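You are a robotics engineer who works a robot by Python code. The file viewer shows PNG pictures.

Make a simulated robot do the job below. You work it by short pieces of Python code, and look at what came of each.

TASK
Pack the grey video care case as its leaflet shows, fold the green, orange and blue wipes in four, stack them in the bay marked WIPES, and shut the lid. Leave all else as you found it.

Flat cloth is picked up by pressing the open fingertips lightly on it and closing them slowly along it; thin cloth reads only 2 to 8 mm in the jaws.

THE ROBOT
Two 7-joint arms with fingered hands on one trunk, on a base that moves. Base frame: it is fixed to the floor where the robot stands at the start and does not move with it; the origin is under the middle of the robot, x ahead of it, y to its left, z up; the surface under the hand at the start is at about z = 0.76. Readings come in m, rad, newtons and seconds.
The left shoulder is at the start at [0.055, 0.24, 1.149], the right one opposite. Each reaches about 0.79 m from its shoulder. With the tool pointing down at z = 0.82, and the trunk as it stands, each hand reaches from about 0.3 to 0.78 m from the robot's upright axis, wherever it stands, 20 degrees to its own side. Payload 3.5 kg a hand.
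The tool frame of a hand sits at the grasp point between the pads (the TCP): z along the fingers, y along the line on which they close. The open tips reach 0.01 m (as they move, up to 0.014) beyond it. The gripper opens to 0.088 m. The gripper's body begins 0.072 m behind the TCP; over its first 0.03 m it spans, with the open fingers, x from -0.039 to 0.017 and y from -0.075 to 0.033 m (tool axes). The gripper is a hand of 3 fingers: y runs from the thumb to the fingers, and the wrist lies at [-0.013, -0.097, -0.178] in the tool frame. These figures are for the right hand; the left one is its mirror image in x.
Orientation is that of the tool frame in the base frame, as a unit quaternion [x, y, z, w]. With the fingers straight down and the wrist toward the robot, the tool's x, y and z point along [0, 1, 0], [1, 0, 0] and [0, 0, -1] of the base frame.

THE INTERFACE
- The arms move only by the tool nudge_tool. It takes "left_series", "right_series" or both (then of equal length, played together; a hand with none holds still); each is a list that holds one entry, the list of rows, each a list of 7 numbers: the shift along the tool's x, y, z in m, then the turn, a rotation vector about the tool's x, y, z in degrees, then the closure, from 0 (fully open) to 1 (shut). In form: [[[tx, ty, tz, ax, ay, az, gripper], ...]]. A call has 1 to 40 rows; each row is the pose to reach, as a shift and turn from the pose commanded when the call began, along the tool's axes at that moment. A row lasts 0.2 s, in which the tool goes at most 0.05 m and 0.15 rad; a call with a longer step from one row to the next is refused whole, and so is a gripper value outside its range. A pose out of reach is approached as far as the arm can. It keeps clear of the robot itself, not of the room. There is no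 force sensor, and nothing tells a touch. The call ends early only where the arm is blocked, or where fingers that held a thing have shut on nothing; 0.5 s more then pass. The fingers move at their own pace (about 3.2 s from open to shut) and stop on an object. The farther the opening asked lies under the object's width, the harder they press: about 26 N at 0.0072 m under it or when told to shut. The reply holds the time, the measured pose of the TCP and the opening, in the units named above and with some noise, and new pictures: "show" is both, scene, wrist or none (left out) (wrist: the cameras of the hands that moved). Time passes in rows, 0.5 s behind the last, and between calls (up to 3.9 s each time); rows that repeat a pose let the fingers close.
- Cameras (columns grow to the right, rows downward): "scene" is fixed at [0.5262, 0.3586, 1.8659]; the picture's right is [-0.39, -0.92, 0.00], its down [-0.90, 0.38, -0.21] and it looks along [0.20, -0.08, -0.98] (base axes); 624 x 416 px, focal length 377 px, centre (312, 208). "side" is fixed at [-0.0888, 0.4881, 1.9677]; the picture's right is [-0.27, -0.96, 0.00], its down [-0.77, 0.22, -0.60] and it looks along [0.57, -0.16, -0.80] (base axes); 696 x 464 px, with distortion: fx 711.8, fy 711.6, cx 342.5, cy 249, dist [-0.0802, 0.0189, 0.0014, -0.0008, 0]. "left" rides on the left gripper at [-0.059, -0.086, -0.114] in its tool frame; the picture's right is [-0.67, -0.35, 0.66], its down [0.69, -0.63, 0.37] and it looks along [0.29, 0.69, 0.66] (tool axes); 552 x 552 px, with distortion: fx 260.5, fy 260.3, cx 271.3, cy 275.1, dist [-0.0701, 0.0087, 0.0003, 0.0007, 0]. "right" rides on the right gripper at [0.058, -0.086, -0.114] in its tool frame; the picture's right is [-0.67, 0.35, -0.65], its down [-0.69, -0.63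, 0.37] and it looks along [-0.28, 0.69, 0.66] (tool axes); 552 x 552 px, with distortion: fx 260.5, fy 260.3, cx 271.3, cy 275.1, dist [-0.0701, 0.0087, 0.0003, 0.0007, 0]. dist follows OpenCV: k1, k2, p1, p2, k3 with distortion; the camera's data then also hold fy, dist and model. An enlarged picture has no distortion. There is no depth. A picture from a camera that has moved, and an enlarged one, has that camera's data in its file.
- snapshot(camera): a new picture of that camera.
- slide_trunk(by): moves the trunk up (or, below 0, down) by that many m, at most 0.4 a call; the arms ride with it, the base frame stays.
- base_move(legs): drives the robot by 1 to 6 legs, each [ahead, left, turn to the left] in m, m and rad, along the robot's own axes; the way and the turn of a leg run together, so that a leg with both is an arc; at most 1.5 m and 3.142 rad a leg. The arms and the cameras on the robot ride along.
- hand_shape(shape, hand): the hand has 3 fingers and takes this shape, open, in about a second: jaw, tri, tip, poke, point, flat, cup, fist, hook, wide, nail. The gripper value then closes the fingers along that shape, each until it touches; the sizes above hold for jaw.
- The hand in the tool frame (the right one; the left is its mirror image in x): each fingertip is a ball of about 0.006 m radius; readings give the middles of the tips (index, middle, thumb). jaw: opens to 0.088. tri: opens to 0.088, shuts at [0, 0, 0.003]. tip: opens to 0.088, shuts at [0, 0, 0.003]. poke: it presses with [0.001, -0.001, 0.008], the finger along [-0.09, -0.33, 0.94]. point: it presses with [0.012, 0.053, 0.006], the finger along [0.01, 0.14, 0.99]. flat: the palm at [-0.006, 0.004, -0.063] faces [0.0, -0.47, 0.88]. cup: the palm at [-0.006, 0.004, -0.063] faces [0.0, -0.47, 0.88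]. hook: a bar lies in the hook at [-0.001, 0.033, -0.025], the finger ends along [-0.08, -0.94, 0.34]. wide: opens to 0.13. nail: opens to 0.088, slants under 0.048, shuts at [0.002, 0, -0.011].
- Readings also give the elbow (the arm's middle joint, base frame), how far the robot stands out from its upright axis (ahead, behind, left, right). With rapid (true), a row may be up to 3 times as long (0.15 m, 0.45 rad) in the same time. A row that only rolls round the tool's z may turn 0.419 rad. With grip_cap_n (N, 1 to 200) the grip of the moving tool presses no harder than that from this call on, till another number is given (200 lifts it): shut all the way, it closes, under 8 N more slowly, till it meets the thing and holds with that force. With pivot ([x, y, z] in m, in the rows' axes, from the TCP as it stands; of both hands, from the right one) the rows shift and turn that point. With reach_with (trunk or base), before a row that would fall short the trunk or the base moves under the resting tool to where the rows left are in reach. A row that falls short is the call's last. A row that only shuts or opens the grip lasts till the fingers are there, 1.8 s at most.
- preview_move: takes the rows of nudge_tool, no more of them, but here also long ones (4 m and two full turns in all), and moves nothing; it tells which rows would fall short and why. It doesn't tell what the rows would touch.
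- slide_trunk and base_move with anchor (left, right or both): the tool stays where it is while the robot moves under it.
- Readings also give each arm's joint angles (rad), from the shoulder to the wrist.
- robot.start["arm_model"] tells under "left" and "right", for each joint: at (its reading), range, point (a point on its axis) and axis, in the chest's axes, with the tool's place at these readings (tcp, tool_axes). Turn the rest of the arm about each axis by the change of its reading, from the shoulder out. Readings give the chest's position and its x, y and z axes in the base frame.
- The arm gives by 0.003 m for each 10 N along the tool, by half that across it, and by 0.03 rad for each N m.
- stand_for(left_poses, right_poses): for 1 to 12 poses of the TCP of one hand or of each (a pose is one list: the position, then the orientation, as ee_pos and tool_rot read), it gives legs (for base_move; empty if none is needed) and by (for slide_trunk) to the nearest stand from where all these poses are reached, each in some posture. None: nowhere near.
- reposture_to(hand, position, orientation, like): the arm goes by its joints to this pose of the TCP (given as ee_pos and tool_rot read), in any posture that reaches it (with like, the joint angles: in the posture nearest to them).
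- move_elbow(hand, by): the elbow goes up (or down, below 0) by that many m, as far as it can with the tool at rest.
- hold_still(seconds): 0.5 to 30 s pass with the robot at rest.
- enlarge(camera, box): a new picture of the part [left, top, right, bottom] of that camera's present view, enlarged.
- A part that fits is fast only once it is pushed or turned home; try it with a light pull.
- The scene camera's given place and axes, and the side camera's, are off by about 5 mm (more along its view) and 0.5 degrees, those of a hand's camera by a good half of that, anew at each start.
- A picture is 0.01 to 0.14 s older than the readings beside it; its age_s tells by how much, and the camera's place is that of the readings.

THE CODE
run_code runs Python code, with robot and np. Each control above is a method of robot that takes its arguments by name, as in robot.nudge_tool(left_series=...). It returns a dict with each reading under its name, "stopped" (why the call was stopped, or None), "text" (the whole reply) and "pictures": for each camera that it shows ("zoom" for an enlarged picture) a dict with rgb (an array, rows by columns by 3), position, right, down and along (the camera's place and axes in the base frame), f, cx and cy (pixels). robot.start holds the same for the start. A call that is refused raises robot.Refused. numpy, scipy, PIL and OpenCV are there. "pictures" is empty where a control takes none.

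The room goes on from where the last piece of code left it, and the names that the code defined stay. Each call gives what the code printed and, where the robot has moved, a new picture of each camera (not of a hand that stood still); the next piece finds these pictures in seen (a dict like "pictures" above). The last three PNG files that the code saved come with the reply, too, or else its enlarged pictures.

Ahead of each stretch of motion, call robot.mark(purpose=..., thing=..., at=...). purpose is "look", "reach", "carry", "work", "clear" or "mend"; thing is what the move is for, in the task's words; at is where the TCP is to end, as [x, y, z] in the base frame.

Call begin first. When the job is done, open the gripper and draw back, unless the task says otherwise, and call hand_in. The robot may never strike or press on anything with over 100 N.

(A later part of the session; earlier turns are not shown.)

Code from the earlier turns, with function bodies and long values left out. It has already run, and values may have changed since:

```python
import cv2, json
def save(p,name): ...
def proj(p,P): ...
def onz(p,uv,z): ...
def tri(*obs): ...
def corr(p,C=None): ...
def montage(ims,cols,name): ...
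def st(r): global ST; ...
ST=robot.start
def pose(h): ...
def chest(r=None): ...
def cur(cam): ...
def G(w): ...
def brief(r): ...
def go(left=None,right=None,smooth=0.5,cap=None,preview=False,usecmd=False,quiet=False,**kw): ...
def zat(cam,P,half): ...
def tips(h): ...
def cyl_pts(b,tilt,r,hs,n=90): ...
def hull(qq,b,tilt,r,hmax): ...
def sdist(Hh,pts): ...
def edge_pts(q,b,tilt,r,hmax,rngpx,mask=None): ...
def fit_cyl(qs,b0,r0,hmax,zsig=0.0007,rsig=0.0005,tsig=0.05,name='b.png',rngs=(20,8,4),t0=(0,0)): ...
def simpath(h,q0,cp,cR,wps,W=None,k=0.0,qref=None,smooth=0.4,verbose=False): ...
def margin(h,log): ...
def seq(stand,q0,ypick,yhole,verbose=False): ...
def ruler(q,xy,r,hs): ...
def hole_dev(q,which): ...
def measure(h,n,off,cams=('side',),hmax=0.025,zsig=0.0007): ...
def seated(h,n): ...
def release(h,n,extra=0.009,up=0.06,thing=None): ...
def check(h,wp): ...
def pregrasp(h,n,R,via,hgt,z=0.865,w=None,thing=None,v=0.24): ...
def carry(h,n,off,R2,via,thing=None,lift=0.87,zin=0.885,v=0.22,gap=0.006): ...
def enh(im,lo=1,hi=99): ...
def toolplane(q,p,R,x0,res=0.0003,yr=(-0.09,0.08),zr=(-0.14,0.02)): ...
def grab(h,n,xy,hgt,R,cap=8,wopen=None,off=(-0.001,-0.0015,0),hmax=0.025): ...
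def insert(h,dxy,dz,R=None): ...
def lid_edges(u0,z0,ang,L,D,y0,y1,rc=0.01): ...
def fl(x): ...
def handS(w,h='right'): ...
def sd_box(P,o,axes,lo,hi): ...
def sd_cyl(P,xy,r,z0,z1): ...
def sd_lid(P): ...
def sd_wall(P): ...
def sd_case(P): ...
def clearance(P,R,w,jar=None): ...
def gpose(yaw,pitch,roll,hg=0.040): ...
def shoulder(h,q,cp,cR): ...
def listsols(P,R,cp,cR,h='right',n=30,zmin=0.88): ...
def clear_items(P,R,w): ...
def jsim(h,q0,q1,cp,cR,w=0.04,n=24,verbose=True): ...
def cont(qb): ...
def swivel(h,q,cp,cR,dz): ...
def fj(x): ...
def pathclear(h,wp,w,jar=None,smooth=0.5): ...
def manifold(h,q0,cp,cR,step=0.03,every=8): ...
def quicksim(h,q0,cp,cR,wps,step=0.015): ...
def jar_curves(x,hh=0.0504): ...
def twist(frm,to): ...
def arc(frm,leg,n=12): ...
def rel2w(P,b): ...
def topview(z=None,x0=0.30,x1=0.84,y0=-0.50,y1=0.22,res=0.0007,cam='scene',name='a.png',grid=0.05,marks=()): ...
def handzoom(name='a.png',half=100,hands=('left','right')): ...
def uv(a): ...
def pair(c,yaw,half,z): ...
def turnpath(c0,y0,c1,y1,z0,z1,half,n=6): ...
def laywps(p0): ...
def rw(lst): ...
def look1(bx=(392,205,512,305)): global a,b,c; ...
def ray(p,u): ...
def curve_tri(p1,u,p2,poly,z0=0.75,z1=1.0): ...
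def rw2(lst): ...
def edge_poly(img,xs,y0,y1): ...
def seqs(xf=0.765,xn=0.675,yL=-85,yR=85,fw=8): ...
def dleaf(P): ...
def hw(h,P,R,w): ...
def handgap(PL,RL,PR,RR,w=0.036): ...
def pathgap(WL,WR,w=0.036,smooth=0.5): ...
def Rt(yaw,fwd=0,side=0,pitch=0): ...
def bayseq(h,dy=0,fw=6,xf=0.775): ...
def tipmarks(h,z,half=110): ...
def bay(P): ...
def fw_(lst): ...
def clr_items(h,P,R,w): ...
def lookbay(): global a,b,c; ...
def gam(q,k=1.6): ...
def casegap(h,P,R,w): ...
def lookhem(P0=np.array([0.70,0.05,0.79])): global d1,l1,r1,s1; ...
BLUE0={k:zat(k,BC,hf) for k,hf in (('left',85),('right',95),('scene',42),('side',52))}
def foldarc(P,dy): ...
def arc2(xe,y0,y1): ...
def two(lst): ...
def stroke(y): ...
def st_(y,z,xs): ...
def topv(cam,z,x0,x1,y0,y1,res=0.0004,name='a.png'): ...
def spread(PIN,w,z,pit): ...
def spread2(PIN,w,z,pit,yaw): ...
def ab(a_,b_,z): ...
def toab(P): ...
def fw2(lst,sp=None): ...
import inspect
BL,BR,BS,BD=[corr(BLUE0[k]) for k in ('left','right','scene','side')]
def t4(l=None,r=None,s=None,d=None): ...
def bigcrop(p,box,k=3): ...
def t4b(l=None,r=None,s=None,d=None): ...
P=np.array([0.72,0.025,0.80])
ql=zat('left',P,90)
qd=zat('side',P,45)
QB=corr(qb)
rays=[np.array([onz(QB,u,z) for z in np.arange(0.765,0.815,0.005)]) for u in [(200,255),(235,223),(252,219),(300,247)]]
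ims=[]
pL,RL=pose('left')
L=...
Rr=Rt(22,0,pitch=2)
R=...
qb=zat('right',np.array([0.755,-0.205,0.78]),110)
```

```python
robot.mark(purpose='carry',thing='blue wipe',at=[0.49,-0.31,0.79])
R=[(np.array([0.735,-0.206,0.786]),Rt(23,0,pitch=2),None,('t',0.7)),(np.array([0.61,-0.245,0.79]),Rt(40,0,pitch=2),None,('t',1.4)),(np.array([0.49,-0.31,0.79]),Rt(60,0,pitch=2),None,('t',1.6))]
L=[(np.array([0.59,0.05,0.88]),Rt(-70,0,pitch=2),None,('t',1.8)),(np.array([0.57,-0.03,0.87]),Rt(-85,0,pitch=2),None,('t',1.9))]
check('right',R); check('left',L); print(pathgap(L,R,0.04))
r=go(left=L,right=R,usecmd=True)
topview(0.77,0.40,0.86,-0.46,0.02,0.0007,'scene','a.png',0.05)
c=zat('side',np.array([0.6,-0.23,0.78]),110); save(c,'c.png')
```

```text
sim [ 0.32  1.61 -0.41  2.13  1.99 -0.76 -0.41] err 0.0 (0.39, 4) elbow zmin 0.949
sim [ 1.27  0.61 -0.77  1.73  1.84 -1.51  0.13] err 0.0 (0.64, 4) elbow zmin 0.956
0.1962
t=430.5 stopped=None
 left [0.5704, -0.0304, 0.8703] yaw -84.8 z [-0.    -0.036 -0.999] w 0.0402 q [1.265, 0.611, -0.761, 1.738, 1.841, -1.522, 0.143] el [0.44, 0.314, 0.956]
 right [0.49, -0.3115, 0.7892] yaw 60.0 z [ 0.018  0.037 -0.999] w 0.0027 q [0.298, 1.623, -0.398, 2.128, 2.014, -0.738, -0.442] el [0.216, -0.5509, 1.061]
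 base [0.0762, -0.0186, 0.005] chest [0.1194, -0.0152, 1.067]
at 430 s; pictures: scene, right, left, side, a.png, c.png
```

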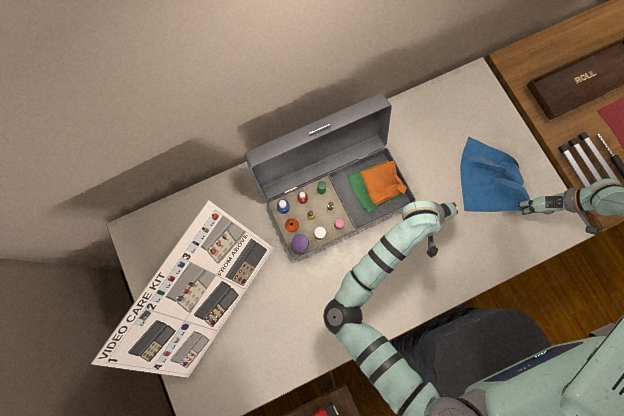

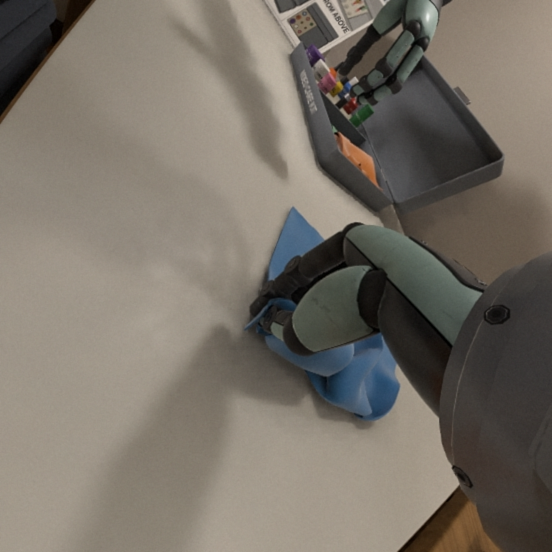

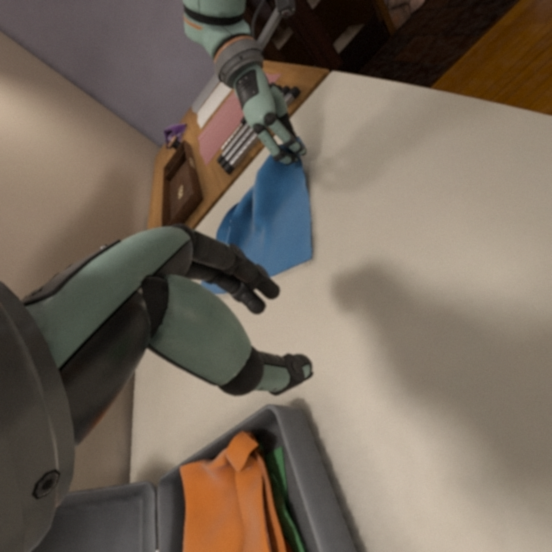

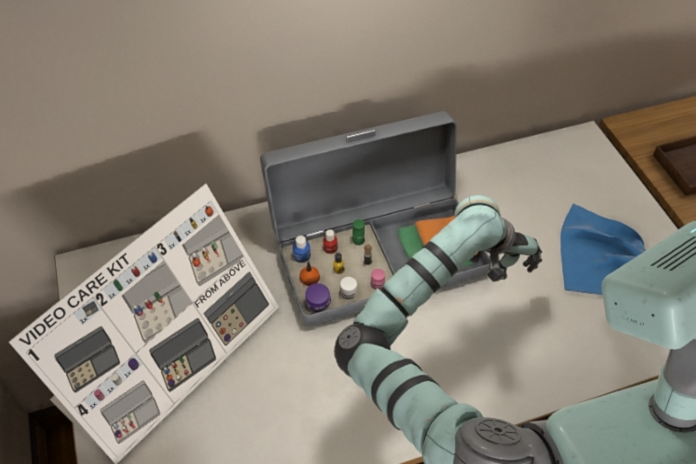

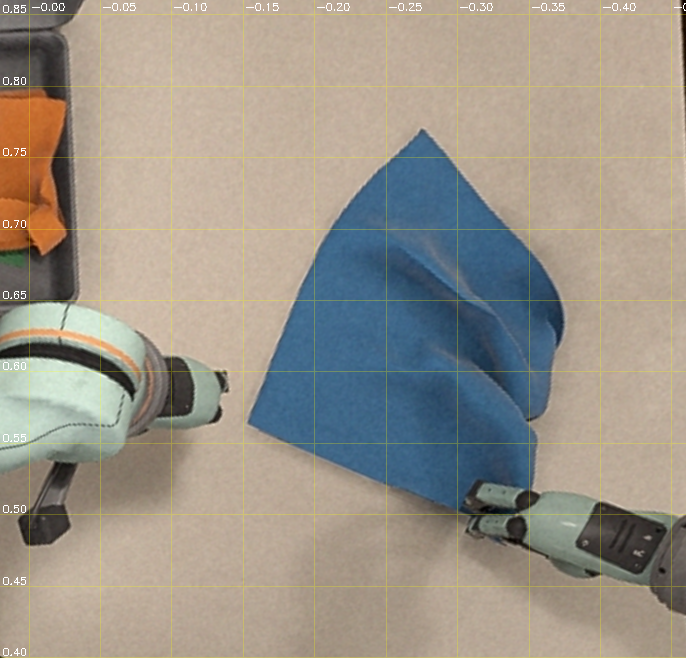

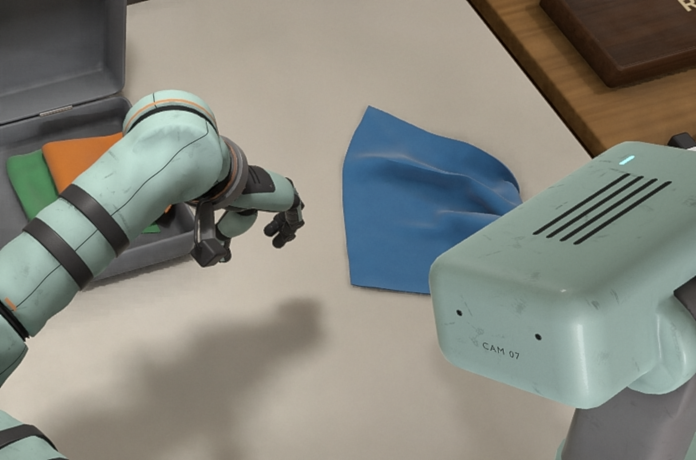

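```python
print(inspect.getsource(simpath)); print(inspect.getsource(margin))
am=robot.start['arm_model']['right']; 
try: print([np.round(j['range'],2).tolist() for j in am['joints']])
except Exception as e: print(type(am), am if not isinstance(am,dict) else am.keys())
def sim(h,wps,q0=None,cp=None,cR=None,show=True):
    if cp is None: cp,cR=chest()
    q=np.array(ST[h+'_joint angles'] if q0 is None else q0)
    for P,R_ in wps:
        q,w,log=simpath(h,q,cp,cR,[(np.array(P),R_,0,0.2)]); el=np.array([l[1] for l in log])
        if show: print(h[0],np.round(P,3),q.round(2),'err',round(w,4),margin(h,log),'el',el[-1].round(3))
    return q
yc=-0.03
qR=sim('right',[((0.445,-0.23,0.79),Rt(45,0,pitch=2)),((0.415,0.02,0.79),Rt(10,0,pitch=0)),((0.45,-0.05,0.84),Rt(0,0,pitch=0)),((0.53,-0.21,0.77),Rt(-10,0,pitch=2)),((0.60,yc-0.105,1.0),Rt(0,0,pitch=0)),((0.60,yc-0.105,0.95),Rt(0,0,pitch=-5)),((0.49,yc-0.105,0.86),Rt(0,0,pitch=-12)),((0.57,yc-0.105,0.81),Rt(0,0,pitch=0)),((0.50,yc-0.1,0.77),Rt(90,0,pitch=2))])
qL=sim('left',[((0.56,0.15,0.86),Rt(-30,0,pitch=2)),((0.555,0.0,0.77),Rt(0,0,pitch=2)),((0.60,yc+0.105,1.0),Rt(0,0,pitch=0)),((0.60,yc+0.105,0.95),Rt(0,0,pitch=-5)),((0.49,yc+0.105,0.86),Rt(0,0,pitch=-12)),((0.57,yc+0.105,0.81),Rt(0,0,pitch=0)),((0.58,yc-0.1,0.77),Rt(-86,0,pitch=2))])
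```

```text
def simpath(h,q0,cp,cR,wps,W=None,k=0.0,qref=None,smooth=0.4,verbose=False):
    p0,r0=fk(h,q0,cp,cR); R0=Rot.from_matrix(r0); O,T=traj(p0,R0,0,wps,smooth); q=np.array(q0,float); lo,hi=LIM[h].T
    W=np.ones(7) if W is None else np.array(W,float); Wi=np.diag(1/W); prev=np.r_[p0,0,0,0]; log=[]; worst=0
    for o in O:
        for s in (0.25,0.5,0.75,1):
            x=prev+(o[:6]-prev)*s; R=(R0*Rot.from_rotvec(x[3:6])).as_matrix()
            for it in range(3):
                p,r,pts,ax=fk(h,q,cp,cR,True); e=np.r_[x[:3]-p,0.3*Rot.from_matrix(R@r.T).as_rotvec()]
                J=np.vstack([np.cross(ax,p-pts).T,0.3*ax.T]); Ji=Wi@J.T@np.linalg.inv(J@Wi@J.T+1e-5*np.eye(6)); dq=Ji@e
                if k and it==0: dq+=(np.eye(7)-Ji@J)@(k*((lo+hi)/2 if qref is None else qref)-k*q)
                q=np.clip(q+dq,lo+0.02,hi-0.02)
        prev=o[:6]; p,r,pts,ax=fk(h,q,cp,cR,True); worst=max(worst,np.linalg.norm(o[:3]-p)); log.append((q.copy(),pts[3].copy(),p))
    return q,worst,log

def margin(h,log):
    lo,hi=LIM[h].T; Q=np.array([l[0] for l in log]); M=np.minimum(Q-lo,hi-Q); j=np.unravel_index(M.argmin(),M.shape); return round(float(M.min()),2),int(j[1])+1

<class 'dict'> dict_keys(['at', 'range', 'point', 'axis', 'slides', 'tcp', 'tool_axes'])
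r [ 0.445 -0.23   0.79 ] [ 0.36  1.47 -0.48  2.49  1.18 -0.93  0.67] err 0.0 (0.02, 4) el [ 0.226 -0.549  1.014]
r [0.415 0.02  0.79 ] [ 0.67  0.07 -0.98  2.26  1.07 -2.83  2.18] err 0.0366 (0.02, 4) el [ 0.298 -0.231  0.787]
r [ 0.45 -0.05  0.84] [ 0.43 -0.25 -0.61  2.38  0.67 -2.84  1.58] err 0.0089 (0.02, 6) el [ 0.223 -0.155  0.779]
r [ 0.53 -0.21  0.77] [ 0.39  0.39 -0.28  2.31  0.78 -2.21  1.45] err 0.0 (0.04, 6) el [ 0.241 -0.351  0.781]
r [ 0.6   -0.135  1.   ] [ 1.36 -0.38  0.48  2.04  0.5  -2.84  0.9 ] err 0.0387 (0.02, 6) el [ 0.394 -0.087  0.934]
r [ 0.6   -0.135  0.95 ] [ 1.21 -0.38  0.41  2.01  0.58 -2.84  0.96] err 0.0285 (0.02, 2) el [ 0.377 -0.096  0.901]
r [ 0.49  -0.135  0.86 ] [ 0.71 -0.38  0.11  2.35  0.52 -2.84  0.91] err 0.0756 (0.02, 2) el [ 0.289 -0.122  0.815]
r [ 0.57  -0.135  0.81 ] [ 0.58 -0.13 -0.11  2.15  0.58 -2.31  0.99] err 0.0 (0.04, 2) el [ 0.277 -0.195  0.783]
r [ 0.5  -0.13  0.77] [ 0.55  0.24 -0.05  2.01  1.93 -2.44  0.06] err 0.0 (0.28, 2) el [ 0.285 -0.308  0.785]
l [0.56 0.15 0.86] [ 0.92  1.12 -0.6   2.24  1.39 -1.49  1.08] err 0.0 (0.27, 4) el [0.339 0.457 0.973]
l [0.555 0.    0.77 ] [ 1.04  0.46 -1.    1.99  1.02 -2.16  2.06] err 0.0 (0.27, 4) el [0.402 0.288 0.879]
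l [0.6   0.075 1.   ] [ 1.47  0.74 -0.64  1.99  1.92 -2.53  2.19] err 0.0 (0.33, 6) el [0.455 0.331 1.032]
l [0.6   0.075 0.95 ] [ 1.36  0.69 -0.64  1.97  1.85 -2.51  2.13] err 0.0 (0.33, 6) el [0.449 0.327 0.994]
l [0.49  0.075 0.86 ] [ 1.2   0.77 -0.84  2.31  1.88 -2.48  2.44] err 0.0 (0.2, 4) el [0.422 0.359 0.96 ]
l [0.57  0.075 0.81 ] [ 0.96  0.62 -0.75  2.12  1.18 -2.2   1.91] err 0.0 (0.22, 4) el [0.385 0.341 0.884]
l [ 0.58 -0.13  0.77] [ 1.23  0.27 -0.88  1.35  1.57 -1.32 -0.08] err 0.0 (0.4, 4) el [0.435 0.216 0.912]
at 430 s; pictures: none, as the robot has not moved
```

```python
cp0,cR0=chest()
for dx in (-0.10,-0.125):
    cp=cp0+[dx,0,0]; print('--- base dx',dx)
    yc=0.02
    # anchor step emulated by moving the tool forward
    qa=sim('right',[((0.49-dx-0.03,-0.31,0.79),Rt(60,0,pitch=2))],show=False)
    qR=sim('right',[((0.44,-0.22,0.79),Rt(45,0,pitch=2)),((0.42,0.02,0.79),Rt(10,0,pitch=0)),((0.45,-0.05,0.84),Rt(0,0,pitch=0)),((0.53,-0.21,0.77),Rt(-10,0,pitch=2)),((0.60,yc-0.105,1.0),Rt(0,0,pitch=0)),((0.60,yc-0.105,0.95),Rt(0,0,pitch=-5)),((0.49,yc-0.105,0.86),Rt(0,0,pitch=-8)),((0.57,yc-0.105,0.81),Rt(0,0,pitch=0)),((0.50,yc-0.1,0.77),Rt(90,0,pitch=2))],qa,cp,cR0)
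    qL=sim('left',[((0.52,0.15,0.86),Rt(-30,0,pitch=2)),((0.555,0.0,0.77),Rt(0,0,pitch=2)),((0.60,yc+0.105,1.0),Rt(0,0,pitch=0)),((0.60,yc+0.105,0.95),Rt(0,0,pitch=-5)),((0.49,yc+0.105,0.86),Rt(0,0,pitch=-8)),((0.57,yc+0.105,0.81),Rt(0,0,pitch=0)),((0.58,yc-0.1,0.77),Rt(-86,0,pitch=2))],None,cp,cR0)
```

```text
--- base dx -0.1
r [ 0.44 -0.22  0.79] [ 0.71  1.29 -0.66  2.18  1.38 -1.02  0.51] err 0.0 (0.34, 4) el [ 0.192 -0.521  0.983]
r [0.42 0.02 0.79] [ 1.09  0.36 -1.01  2.01  1.12 -2.24  2.04] err 0.0 (0.25, 4) el [ 0.314 -0.282  0.879]
r [ 0.45 -0.05  0.84] [ 1.11  0.5  -0.83  2.11  1.41 -2.49  2.24] err 0.0 (0.37, 6) el [ 0.321 -0.323  0.901]
r [ 0.53 -0.21  0.77] [ 0.86  0.84 -0.69  1.96  0.99 -1.81  1.72] err 0.0 (0.4, 4) el [ 0.257 -0.433  0.901]
r [ 0.6   -0.085  1.   ] [ 1.54  0.58 -0.63  1.54  1.54 -2.23  1.7 ] err 0.0 (0.56, 4) el [ 0.374 -0.31   1.033]
r [ 0.6   -0.085  0.95 ] [ 1.47  0.56 -0.65  1.5   1.51 -2.17  1.66] err 0.0 (0.64, 6) el [ 0.37  -0.308  1.008]
r [ 0.49  -0.085  0.86 ] [ 1.23  0.65 -0.79  1.96  1.57 -2.28  2.03] err 0.0 (0.55, 4) el [ 0.338 -0.355  0.951]
r [ 0.57  -0.085  0.81 ] [ 1.16  0.57 -0.79  1.69  1.09 -1.87  1.64] err 0.0 (0.57, 4) el [ 0.329 -0.337  0.921]
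r [ 0.5  -0.08  0.77] [ 1.06  0.7  -0.76  1.56  1.91 -1.42 -0.36] err 0.0 (0.74, 4) el [ 0.308 -0.383  0.918]
l [0.52 0.15 0.86] [ 1.01  1.02 -0.62  2.    1.41 -1.46  0.92] err 0.0 (0.51, 4) el [0.266 0.433 0.967]
l [0.555 0.    0.77 ] [ 1.16  0.42 -0.91  1.61  0.92 -1.81  1.72] err 0.0 (0.52, 4) el [0.325 0.267 0.904]
l [0.6   0.125 1.   ] [ 1.45  0.74 -0.56  1.62  1.58 -2.17  1.58] err 0.0 (0.69, 6) el [0.354 0.332 1.027]
l [0.6   0.125 0.95 ] [ 1.38  0.7  -0.58  1.58  1.55 -2.13  1.54] err 0.0 (0.69, 6) el [0.35  0.33  1.004]
l [0.49  0.125 0.86 ] [ 1.11  0.82 -0.67  2.04  1.57 -2.18  1.86] err 0.0 (0.47, 4) el [0.303 0.381 0.951]
l [0.57  0.125 0.81 ] [ 1.04  0.69 -0.67  1.77  1.1  -1.8   1.49] err 0.0 (0.49, 4) el [0.3   0.355 0.915]
l [ 0.58 -0.08  0.77] [ 1.36  0.21 -0.7   0.84  1.75 -1.39 -0.51] err 0.0 (0.61, 2) el [0.351 0.19  0.946]
--- base dx -0.125
r [ 0.44 -0.22  0.79] [ 0.78  1.25 -0.69  2.08  1.42 -1.02  0.45] err 0.0 (0.43, 4) el [ 0.182 -0.513  0.98 ]
r [0.42 0.02 0.79] [ 1.14  0.38 -1.01  1.94  1.1  -2.12  1.96] err 0.0 (0.34, 4) el [ 0.298 -0.285  0.892]
r [ 0.45 -0.05  0.84] [ 1.16  0.53 -0.85  2.03  1.34 -2.34  2.12] err 0.0 (0.48, 4) el [ 0.305 -0.327  0.916]
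r [ 0.53 -0.21  0.77] [ 0.93  0.84 -0.73  1.86  0.99 -1.74  1.68] err 0.0 (0.48, 4) el [ 0.247 -0.427  0.912]
r [ 0.6   -0.085  1.   ] [ 1.58  0.57 -0.67  1.41  1.47 -2.1   1.58] err 0.0 (0.66, 4) el [ 0.352 -0.302  1.043]
r [ 0.6   -0.085  0.95 ] [ 1.52  0.54 -0.69  1.36  1.45 -2.05  1.54] err 0.0 (0.76, 6) el [ 0.35  -0.299  1.021]
r [ 0.49  -0.085  0.86 ] [ 1.26  0.65 -0.8   1.86  1.52 -2.18  1.92] err 0.0 (0.65, 4) el [ 0.318 -0.351  0.959]
r [ 0.57  -0.085  0.81 ] [ 1.21  0.56 -0.82  1.58  1.07 -1.77  1.57] err 0.0 (0.67, 4) el [ 0.314 -0.33   0.934]
r [ 0.5  -0.08  0.77] [ 1.12  0.67 -0.76  1.43  1.94 -1.43 -0.43] err 0.0 (0.86, 4) el [ 0.294 -0.368  0.925]
l [0.52 0.15 0.86] [ 1.05  0.98 -0.63  1.89  1.42 -1.44  0.85] err 0.0 (0.62, 4) el [0.252 0.422 0.966]
l [0.555 0.    0.77 ] [ 1.19  0.4  -0.89  1.5   0.9  -1.72  1.63] err 0.0 (0.63, 4) el [0.306 0.258 0.911]
l [0.6   0.125 1.   ] [ 1.48  0.7  -0.57  1.49  1.5  -2.1   1.47] err 0.0 (0.77, 6) el [0.335 0.319 1.032]
l [0.6   0.125 0.95 ] [ 1.42  0.67 -0.59  1.44  1.48 -2.05  1.43] err 0.0 (0.77, 6) el [0.332 0.316 1.01 ]
l [0.49  0.125 0.86 ] [ 1.13  0.79 -0.66  1.94  1.52 -2.13  1.76] err 0.0 (0.57, 4) el [0.285 0.372 0.951]
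l [0.57  0.125 0.81 ] [ 1.09  0.67 -0.68  1.65  1.08 -1.74  1.41] err 0.0 (0.59, 4) el [0.285 0.344 0.922]
l [ 0.58 -0.08  0.77] [ 1.47  0.12 -0.63  0.52  1.78 -1.38 -0.7 ] err 0.0 (0.48, 4) el [0.331 0.154 0.974]
at 430 s; pictures: none, as the robot has not moved
```

```python
robot.mark(purpose='carry',thing='blue wipe',at=[0.435,-0.01,0.79])
r=robot.base_move(legs=[[-0.10,0,0]]); st({**ST,**r}); brief(ST)
R=[(np.array([0.41,-0.22,0.788]),Rt(45,0,pitch=2),None,('t',1.2)),(np.array([0.43,-0.11,0.786]),Rt(22,0,pitch=1),None,('t',1.2)),(np.array([0.435,-0.02,0.784]),Rt(5,0,pitch=0),None,('t',1.1))]
L=[(np.array([0.52,0.08,0.87]),Rt(-55,0,pitch=2),None,('t',1.5)),(np.array([0.565,0.13,0.86]),Rt(-20,0,pitch=2),G(0.036),('t',2.0))]
check('right',R); check('left',L); g_=pathgap(L,R,0.04); print(g_)
assert g_>0.02 and r['stopped'] is None
r=go(left=L,right=R)
topview(0.77,0.30,0.72,-0.36,0.16,0.0007,'scene','a.png',0.05)
c=zat('side',np.array([0.5,-0.1,0.78]),120); save(c,'c.png')
```

```text
t=432.2 stopped=None
 left [0.4704, -0.0312, 0.8701] yaw -84.8 z [-0.002 -0.036 -0.999] w 0.0402 q [1.265, 0.611, -0.761, 1.738, 1.841, -1.522, 0.145] el [0.341, 0.314, 0.956]
 right [0.3901, -0.3114, 0.7888] yaw 59.9 z [ 0.018  0.035 -0.999] w 0.0027 q [0.304, 1.621, -0.401, 2.131, 2.002, -0.738, -0.431] el [0.117, -0.552, 1.061]
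 base [-0.0261, -0.0135, 0.003] chest [0.0199, -0.0159, 1.067]
sim [ 1.01  0.43 -0.94  2.05  1.1  -2.26  2.03] err 0.0 (0.2, 4) elbow zmin 0.868
sim [ 1.13  0.9  -0.7   1.84  1.31 -1.54  1.1 ] err 0.0 (0.65, 4) elbow zmin 0.956
0.1172
t=437.2 stopped=None
 left [0.5642, 0.13, 0.8607] yaw -20.3 z [ 0.034 -0.01  -0.999] w 0.0367 q [1.14, 0.906, -0.709, 1.859, 1.321, -1.552, 1.124] el [0.3, 0.399, 0.968]
 right [0.4348, -0.0204, 0.7841] yaw 5.2 z [ 0.003 -0.003 -1.   ] w 0.0027 q [1.009, 0.435, -0.934, 2.075, 1.112, -2.278, 2.04] el [0.299, -0.31, 0.868]
 base [-0.026, -0.0135, 0.003] chest [0.0204, -0.0139, 1.0662]
at 437 s; pictures: scene, right, left, side, a.png, c.png
```

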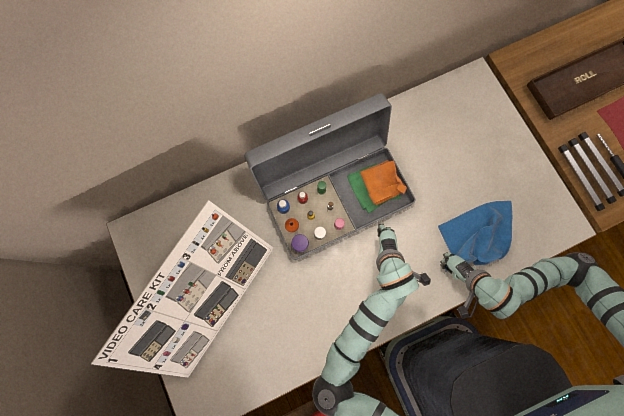

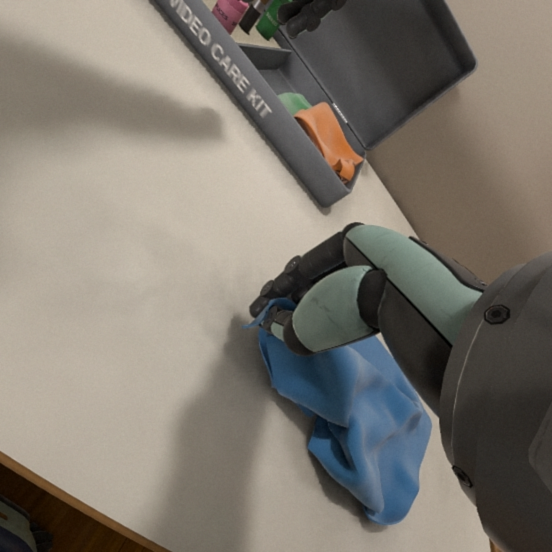

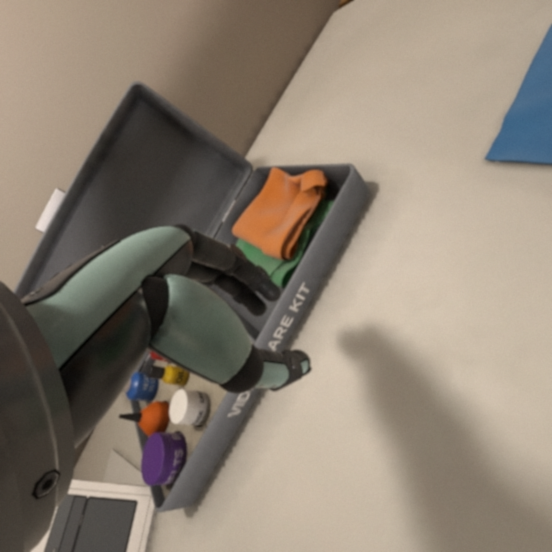

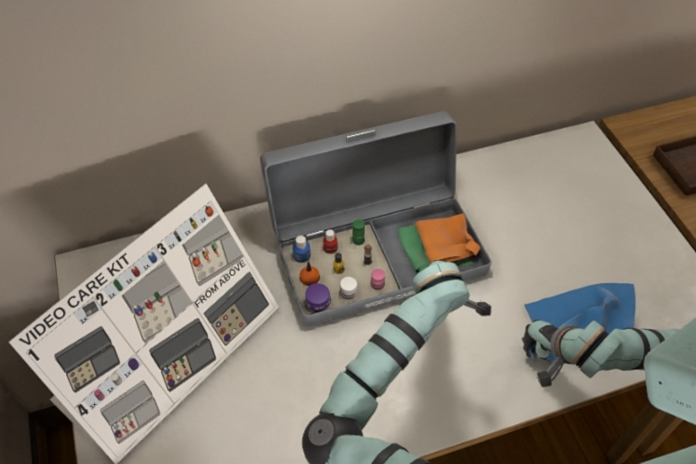

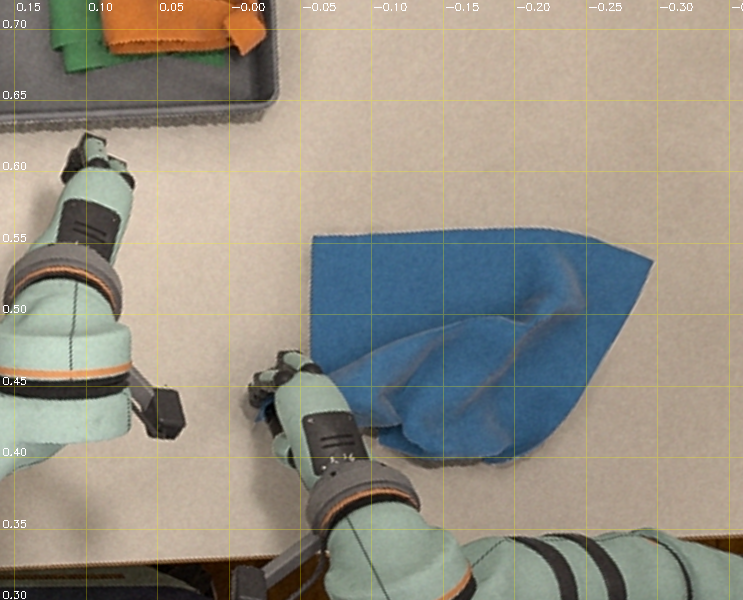

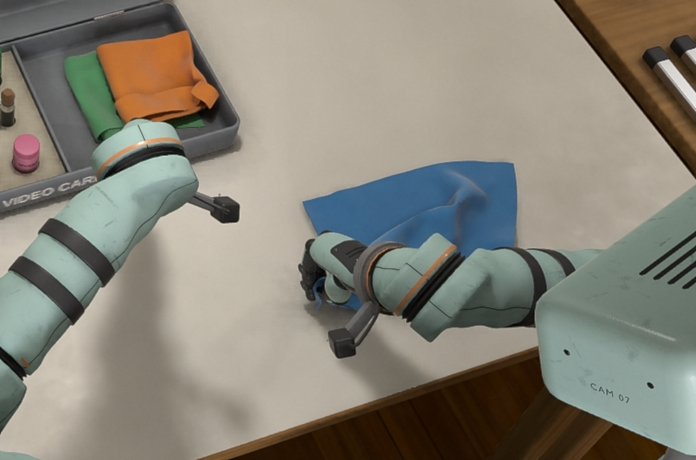

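```python
robot.mark(purpose='reach',thing='blue wipe',at=[0.513,-0.269,0.80])
pR,RR=pose('right'); pL,RL=pose('left')
R=[(pR,RR,G(0.036),('t',0.2)),(pR+[0,0,0.002],RR,None,('t',1.1)),(pR+[0.003,-0.003,0.04],RR,None,('t',0.7)),(np.array([0.48,-0.15,0.845]),Rt(-8,0,pitch=2),None,('t',1.1)),(np.array([0.513,-0.269,0.80]),Rt(-20,0,pitch=2),None,('t',1.3))]
L=[(pL,RL,None,('t',2.0)),(np.array([0.54,0.02,0.845]),Rt(-10,0,pitch=2),None,('t',1.2)),(np.array([0.523,-0.078,0.80]),Rt(0,0,pitch=2),None,('t',1.2))]
check('right',R); check('left',L); g_=pathgap(L,R,0.04); print(g_)
assert g_>0.02
r=go(left=L,right=R,usecmd=True)
topview(0.765,0.30,0.68,-0.38,0.10,0.0007,'scene','a.png',0.05)
montage([tipmarks('left',0.763),tipmarks('right',0.763)],2,'b.png')
```

```text
sim [ 0.74  0.91 -0.49  2.07  1.11 -2.02  1.84] err 0.0 (0.33, 4) elbow zmin 0.869
sim [ 1.32  0.27 -1.02  1.57  1.05 -1.98  1.96] err 0.0 (0.65, 4) elbow zmin 0.93
0.0068
Traceback (most recent call last):
  File "code239", line 6, in <module>
    assert g_>0.02
           ^^^^^^^
AssertionError
at 437 s; pictures: none, as the robot has not moved
```

```python
RLb=Rt(-6,0,pitch=2); RRb=Rt(-10,0,pitch=2)
R=[(pR,RR,G(0.036),('t',0.2)),(pR+[0,0,0.002],RR,None,('t',1.1)),(pR+[0.003,-0.003,0.04],RR,None,('t',0.7)),(np.array([0.48,-0.15,0.845]),Rt(-3,0,pitch=2),None,('t',1.1)),(np.array([0.513,-0.272,0.80]),RRb,None,('t',1.3))]
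L=[(pL,RL,None,('t',2.0)),(np.array([0.54,0.02,0.845]),Rt(-12,0,pitch=2),None,('t',1.2)),(np.array([0.523,-0.077,0.80]),RLb,None,('t',1.2))]
check('right',R); check('left',L); g_=pathgap(L,R,0.04); print(g_)
assert g_>0.02
r=go(left=L,right=R,usecmd=True)
topview(0.765,0.30,0.68,-0.38,0.10,0.0007,'scene','a.png',0.05)
montage([tipmarks('left',0.763),tipmarks('right',0.763)],2,'b.png')
```

```text
sim [ 0.7   0.95 -0.44  2.07  1.09 -1.82  1.58] err 0.0 (0.32, 4) elbow zmin 0.869
sim [ 1.31  0.3  -1.02  1.6   1.03 -1.89  1.83] err 0.0 (0.65, 4) elbow zmin 0.929
0.032
t=444.2 stopped=None
 left [0.5225, -0.0771, 0.8004] yaw -5.8 z [ 0.035 -0.    -0.999] w 0.0367 q [1.3, 0.302, -1.007, 1.611, 1.03, -1.916, 1.836] el [0.344, 0.22, 0.929]
 right [0.5124, -0.2722, 0.8001] yaw -10.1 z [ 0.036 -0.006 -0.999] w 0.0347 q [0.696, 0.965, -0.45, 2.089, 1.091, -1.824, 1.6] el [0.215, -0.471, 0.909]
 base [-0.026, -0.0135, 0.003] chest [0.0199, -0.0159, 1.067]
at 444 s; pictures: scene, right, left, side, a.png, b.png
```

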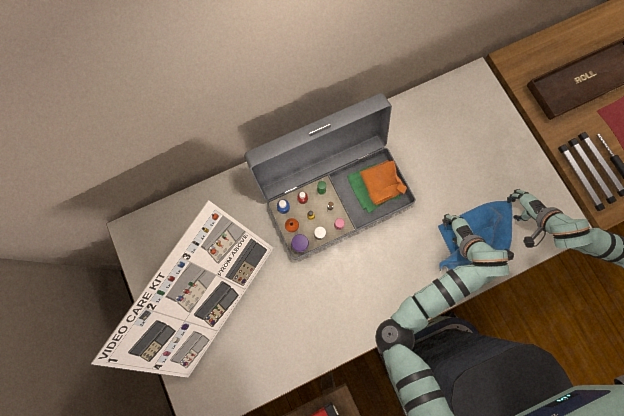

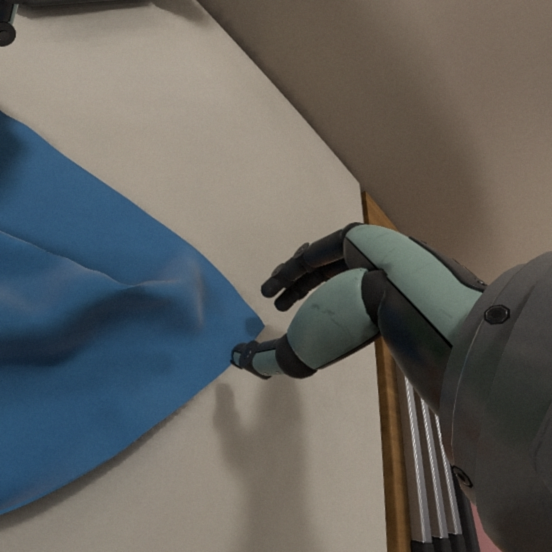

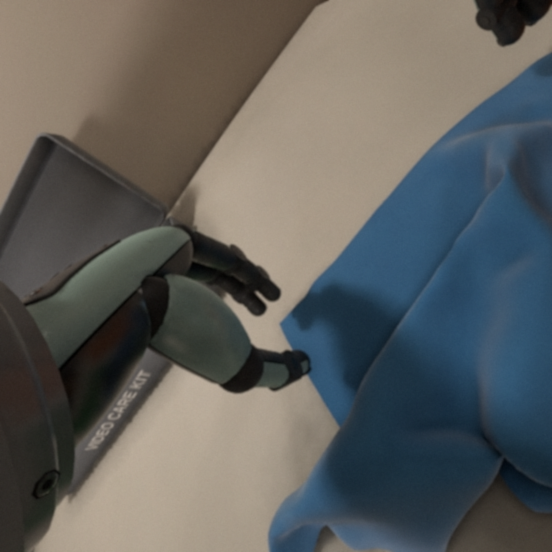

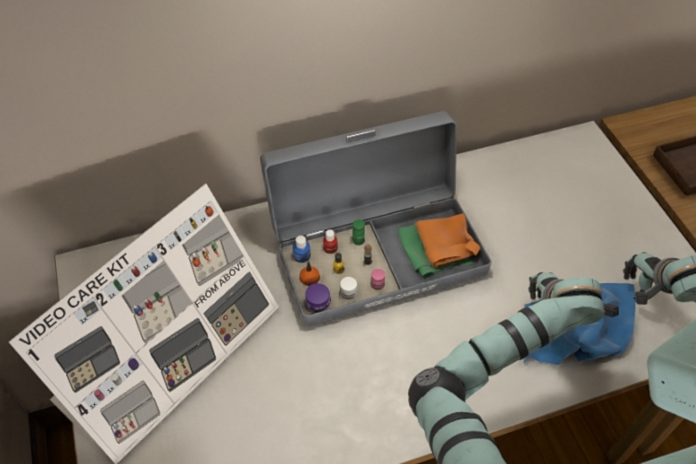

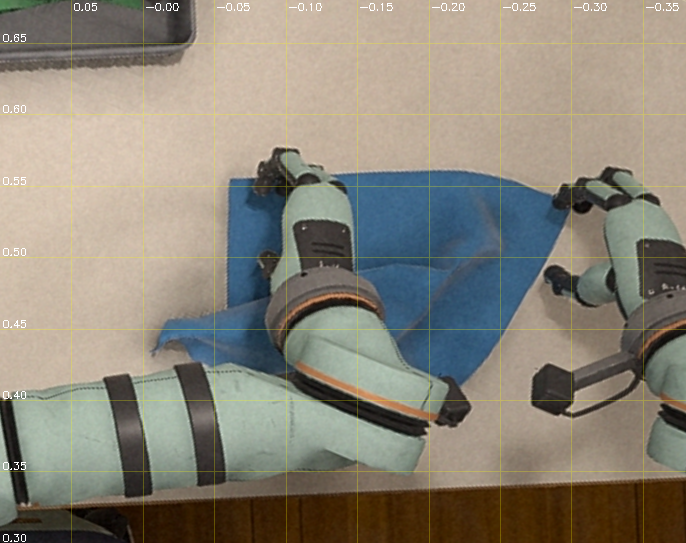

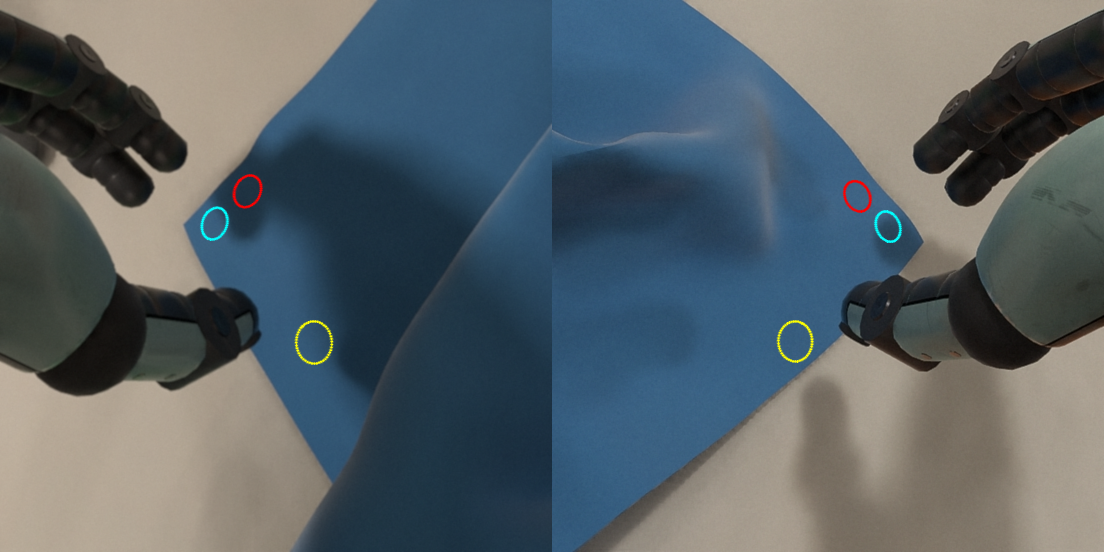

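```python
robot.mark(purpose='reach',thing='blue wipe',at=[0.512,-0.268,0.769])
RRb=Rt(-14,0,pitch=2)
PLb=np.array([0.523,-0.078,0.7685]); PRb=np.array([0.512,-0.268,0.7685])
L=[(PLb+[0,0,0.008],RLb,None,('t',0.8)),(PLb,RLb,None,('t',0.6))]
R=[(PRb+[0,0,0.008],RRb,None,('t',0.8)),(PRb,RRb,None,('t',0.6))]
print(pathgap(L,R,0.036))
r=go(left=L,right=R,usecmd=True)
for h in ('left','right'): print(h,np.round(tips(h),4).tolist())
handzoom('a.png',half=110)
```

```text
0.0222
t=446.7 stopped=None
 left [0.5226, -0.0779, 0.7714] yaw -5.8 z [ 0.034 -0.002 -0.999] w 0.0363 q [1.264, 0.288, -1.045, 1.562, 0.949, -1.826, 1.805] el [0.337, 0.219, 0.917]
 right [0.5107, -0.2676, 0.7707] yaw -14.2 z [ 0.035 -0.009 -0.999] w 0.0347 q [0.67, 0.904, -0.499, 2.049, 0.988, -1.833, 1.669] el [0.212, -0.46, 0.891]
 base [-0.026, -0.0135, 0.003] chest [0.0184, -0.0155, 1.0673]
left [[0.5462, -0.086, 0.7688], [0.5471, -0.0713, 0.7691], [0.4987, -0.076, 0.7683]]
right [[0.5356, -0.2683, 0.7684], [0.5315, -0.282, 0.769], [0.488, -0.2615, 0.7666]]
at 447 s; pictures: scene, right, left, side, a.png
```

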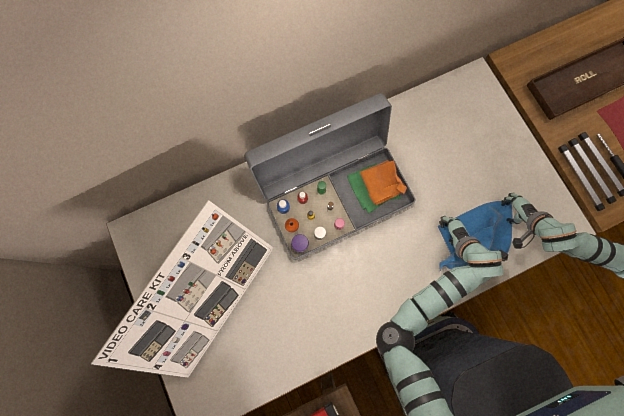

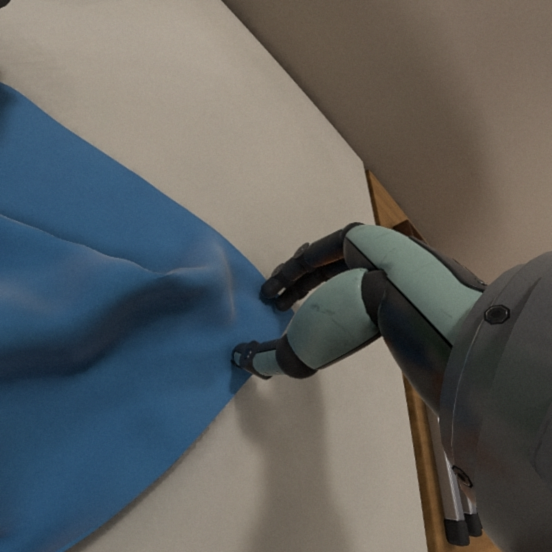

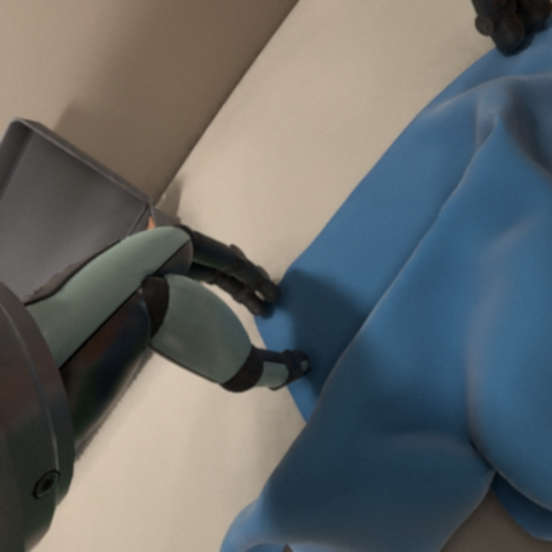

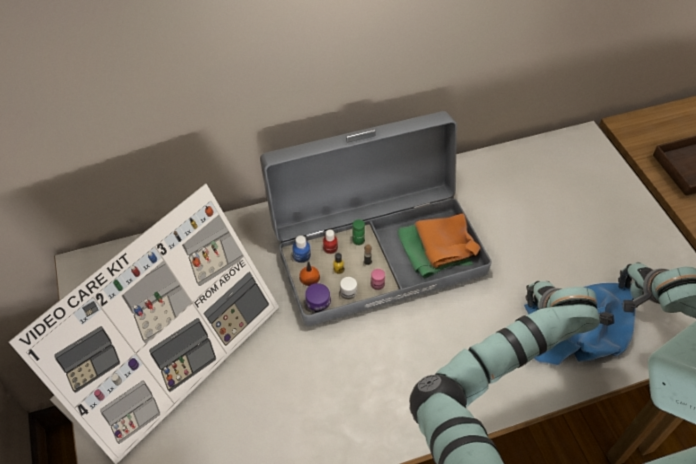

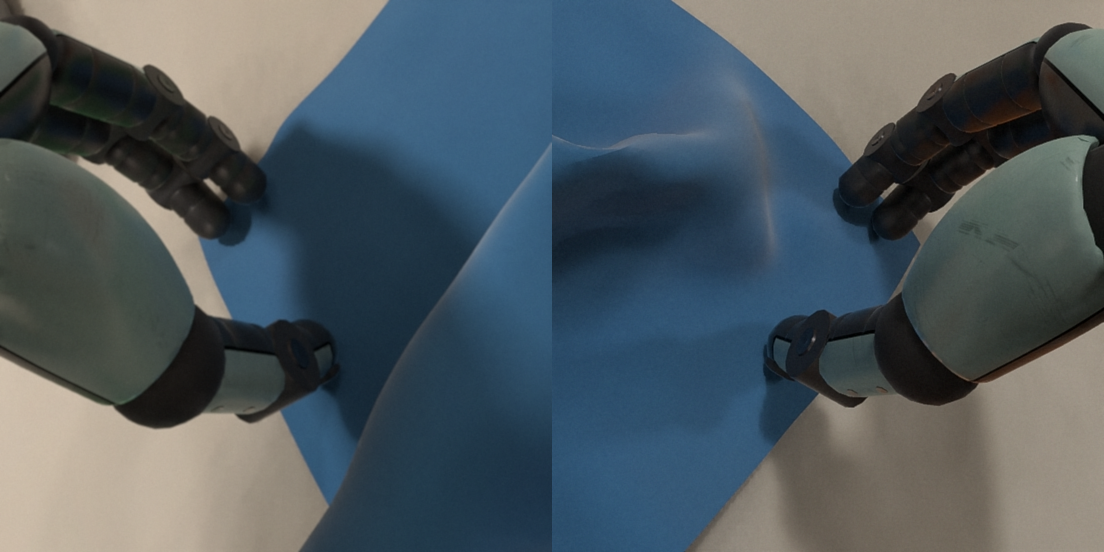

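```python
robot.mark(purpose='work',thing='blue wipe',at=[0.52,-0.26,0.80])
RRb=Rt(-14,0,pitch=0.2); RLb=Rt(-6,0,pitch=1.5)
PLb=np.array([0.523,-0.078,0.769]); PRb=np.array([0.512,-0.268,0.7688])
L=[(PLb,RLb,None,('t',0.3)),(PLb,RLb,1.0,('t',2.0)),(PLb,RLb,1.0,('t',0.6)),(PLb+[0,0.003,0.035],RLb,None,('t',0.9))]
R=[(PRb,RRb,None,('t',0.3)),(PRb,RRb,1.0,('t',2.0)),(PRb,RRb,1.0,('t',0.6)),(PRb+[0.002,0,0.035],RRb,None,('t',0.9))]
r=go(left=L,right=R,usecmd=True)
handzoom('a.png',half=130)
```

```text
t=458.9 stopped=None
 left [0.5224, -0.0751, 0.8048] yaw -5.8 z [ 0.031  0.001 -1.   ] w 0.0008 q [1.307, 0.309, -1.0, 1.621, 1.051, -1.93, 1.84] el [0.345, 0.221, 0.931]
 right [0.5134, -0.2678, 0.8041] yaw -14.2 z [ 0.009  0.002 -1.   ] w 0.0 q [0.735, 0.93, -0.454, 2.072, 1.152, -1.951, 1.71] el [0.226, -0.462, 0.9059]
 base [-0.026, -0.0135, 0.003] chest [0.0201, -0.0157, 1.0668]
at 459 s; pictures: scene, right, left, side, a.png
```

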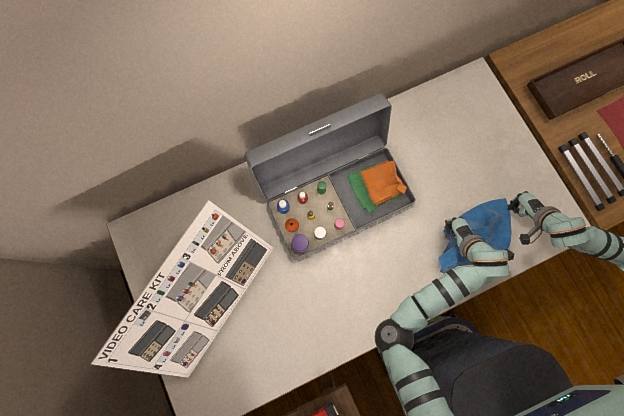

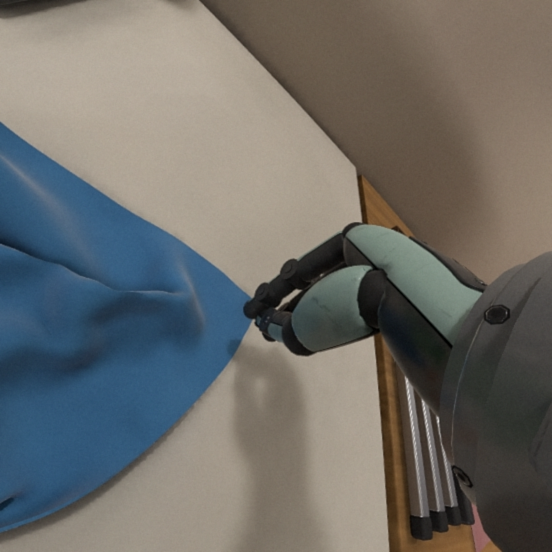

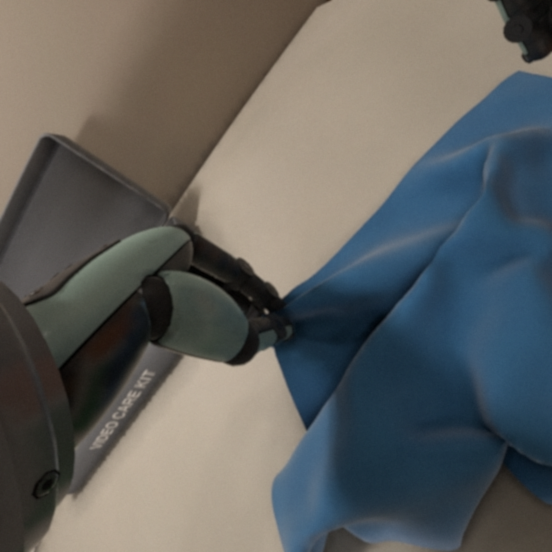

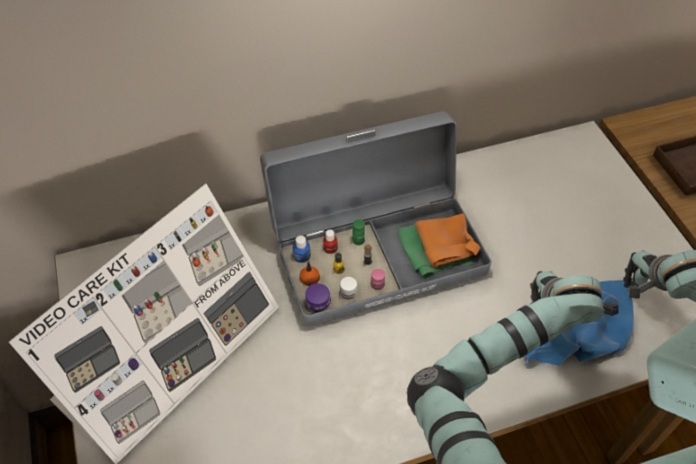

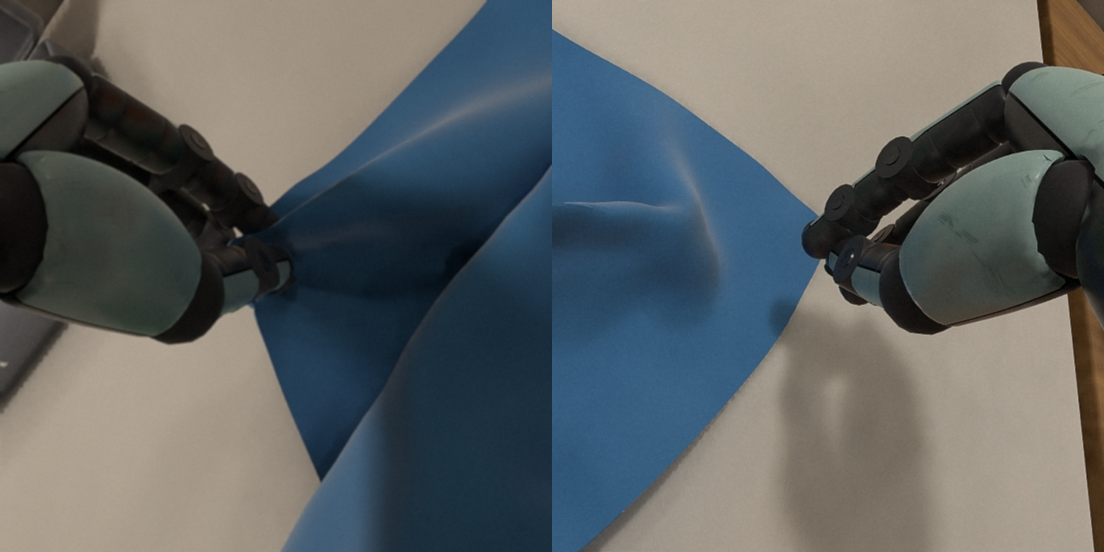

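```python
ql=zat('left',pose('left')[0],60); qr=zat('right',np.array([0.53,-0.27,0.763]),90)
montage([ql['rgb'],qr['rgb']],2,'a.png')
c=zat('side',np.array([0.5,-0.17,0.78]),75); save(c,'c.png')
topview(0.765,0.36,0.62,-0.34,0.04,0.0005,'scene','b.png',0.02)
pr_=corr(cur('right'))
print([onz(pr_,u,0.763).round(3).tolist() for u in [(253,300),(228,277),(200,255),(180,238),(244,335),(228,367),(200,392)]])
for h in ('left','right'): print(h,np.round(tips(h),4).tolist())
```

```text
[[0.553, -0.282, 0.763], [0.559, -0.254, 0.763], [0.563, -0.227, 0.763], [0.566, -0.209, 0.763], [0.521, -0.282, 0.763], [0.495, -0.276, 0.763], [0.475, -0.262, 0.763]]
left [[0.5312, -0.0806, 0.8017], [0.5259, -0.0666, 0.8037], [0.5185, -0.0766, 0.804]]
right [[0.5173, -0.2607, 0.8008], [0.5103, -0.2774, 0.8025], [0.5141, -0.268, 0.8054]]
at 459 s; pictures: a.png, c.png, b.png
```

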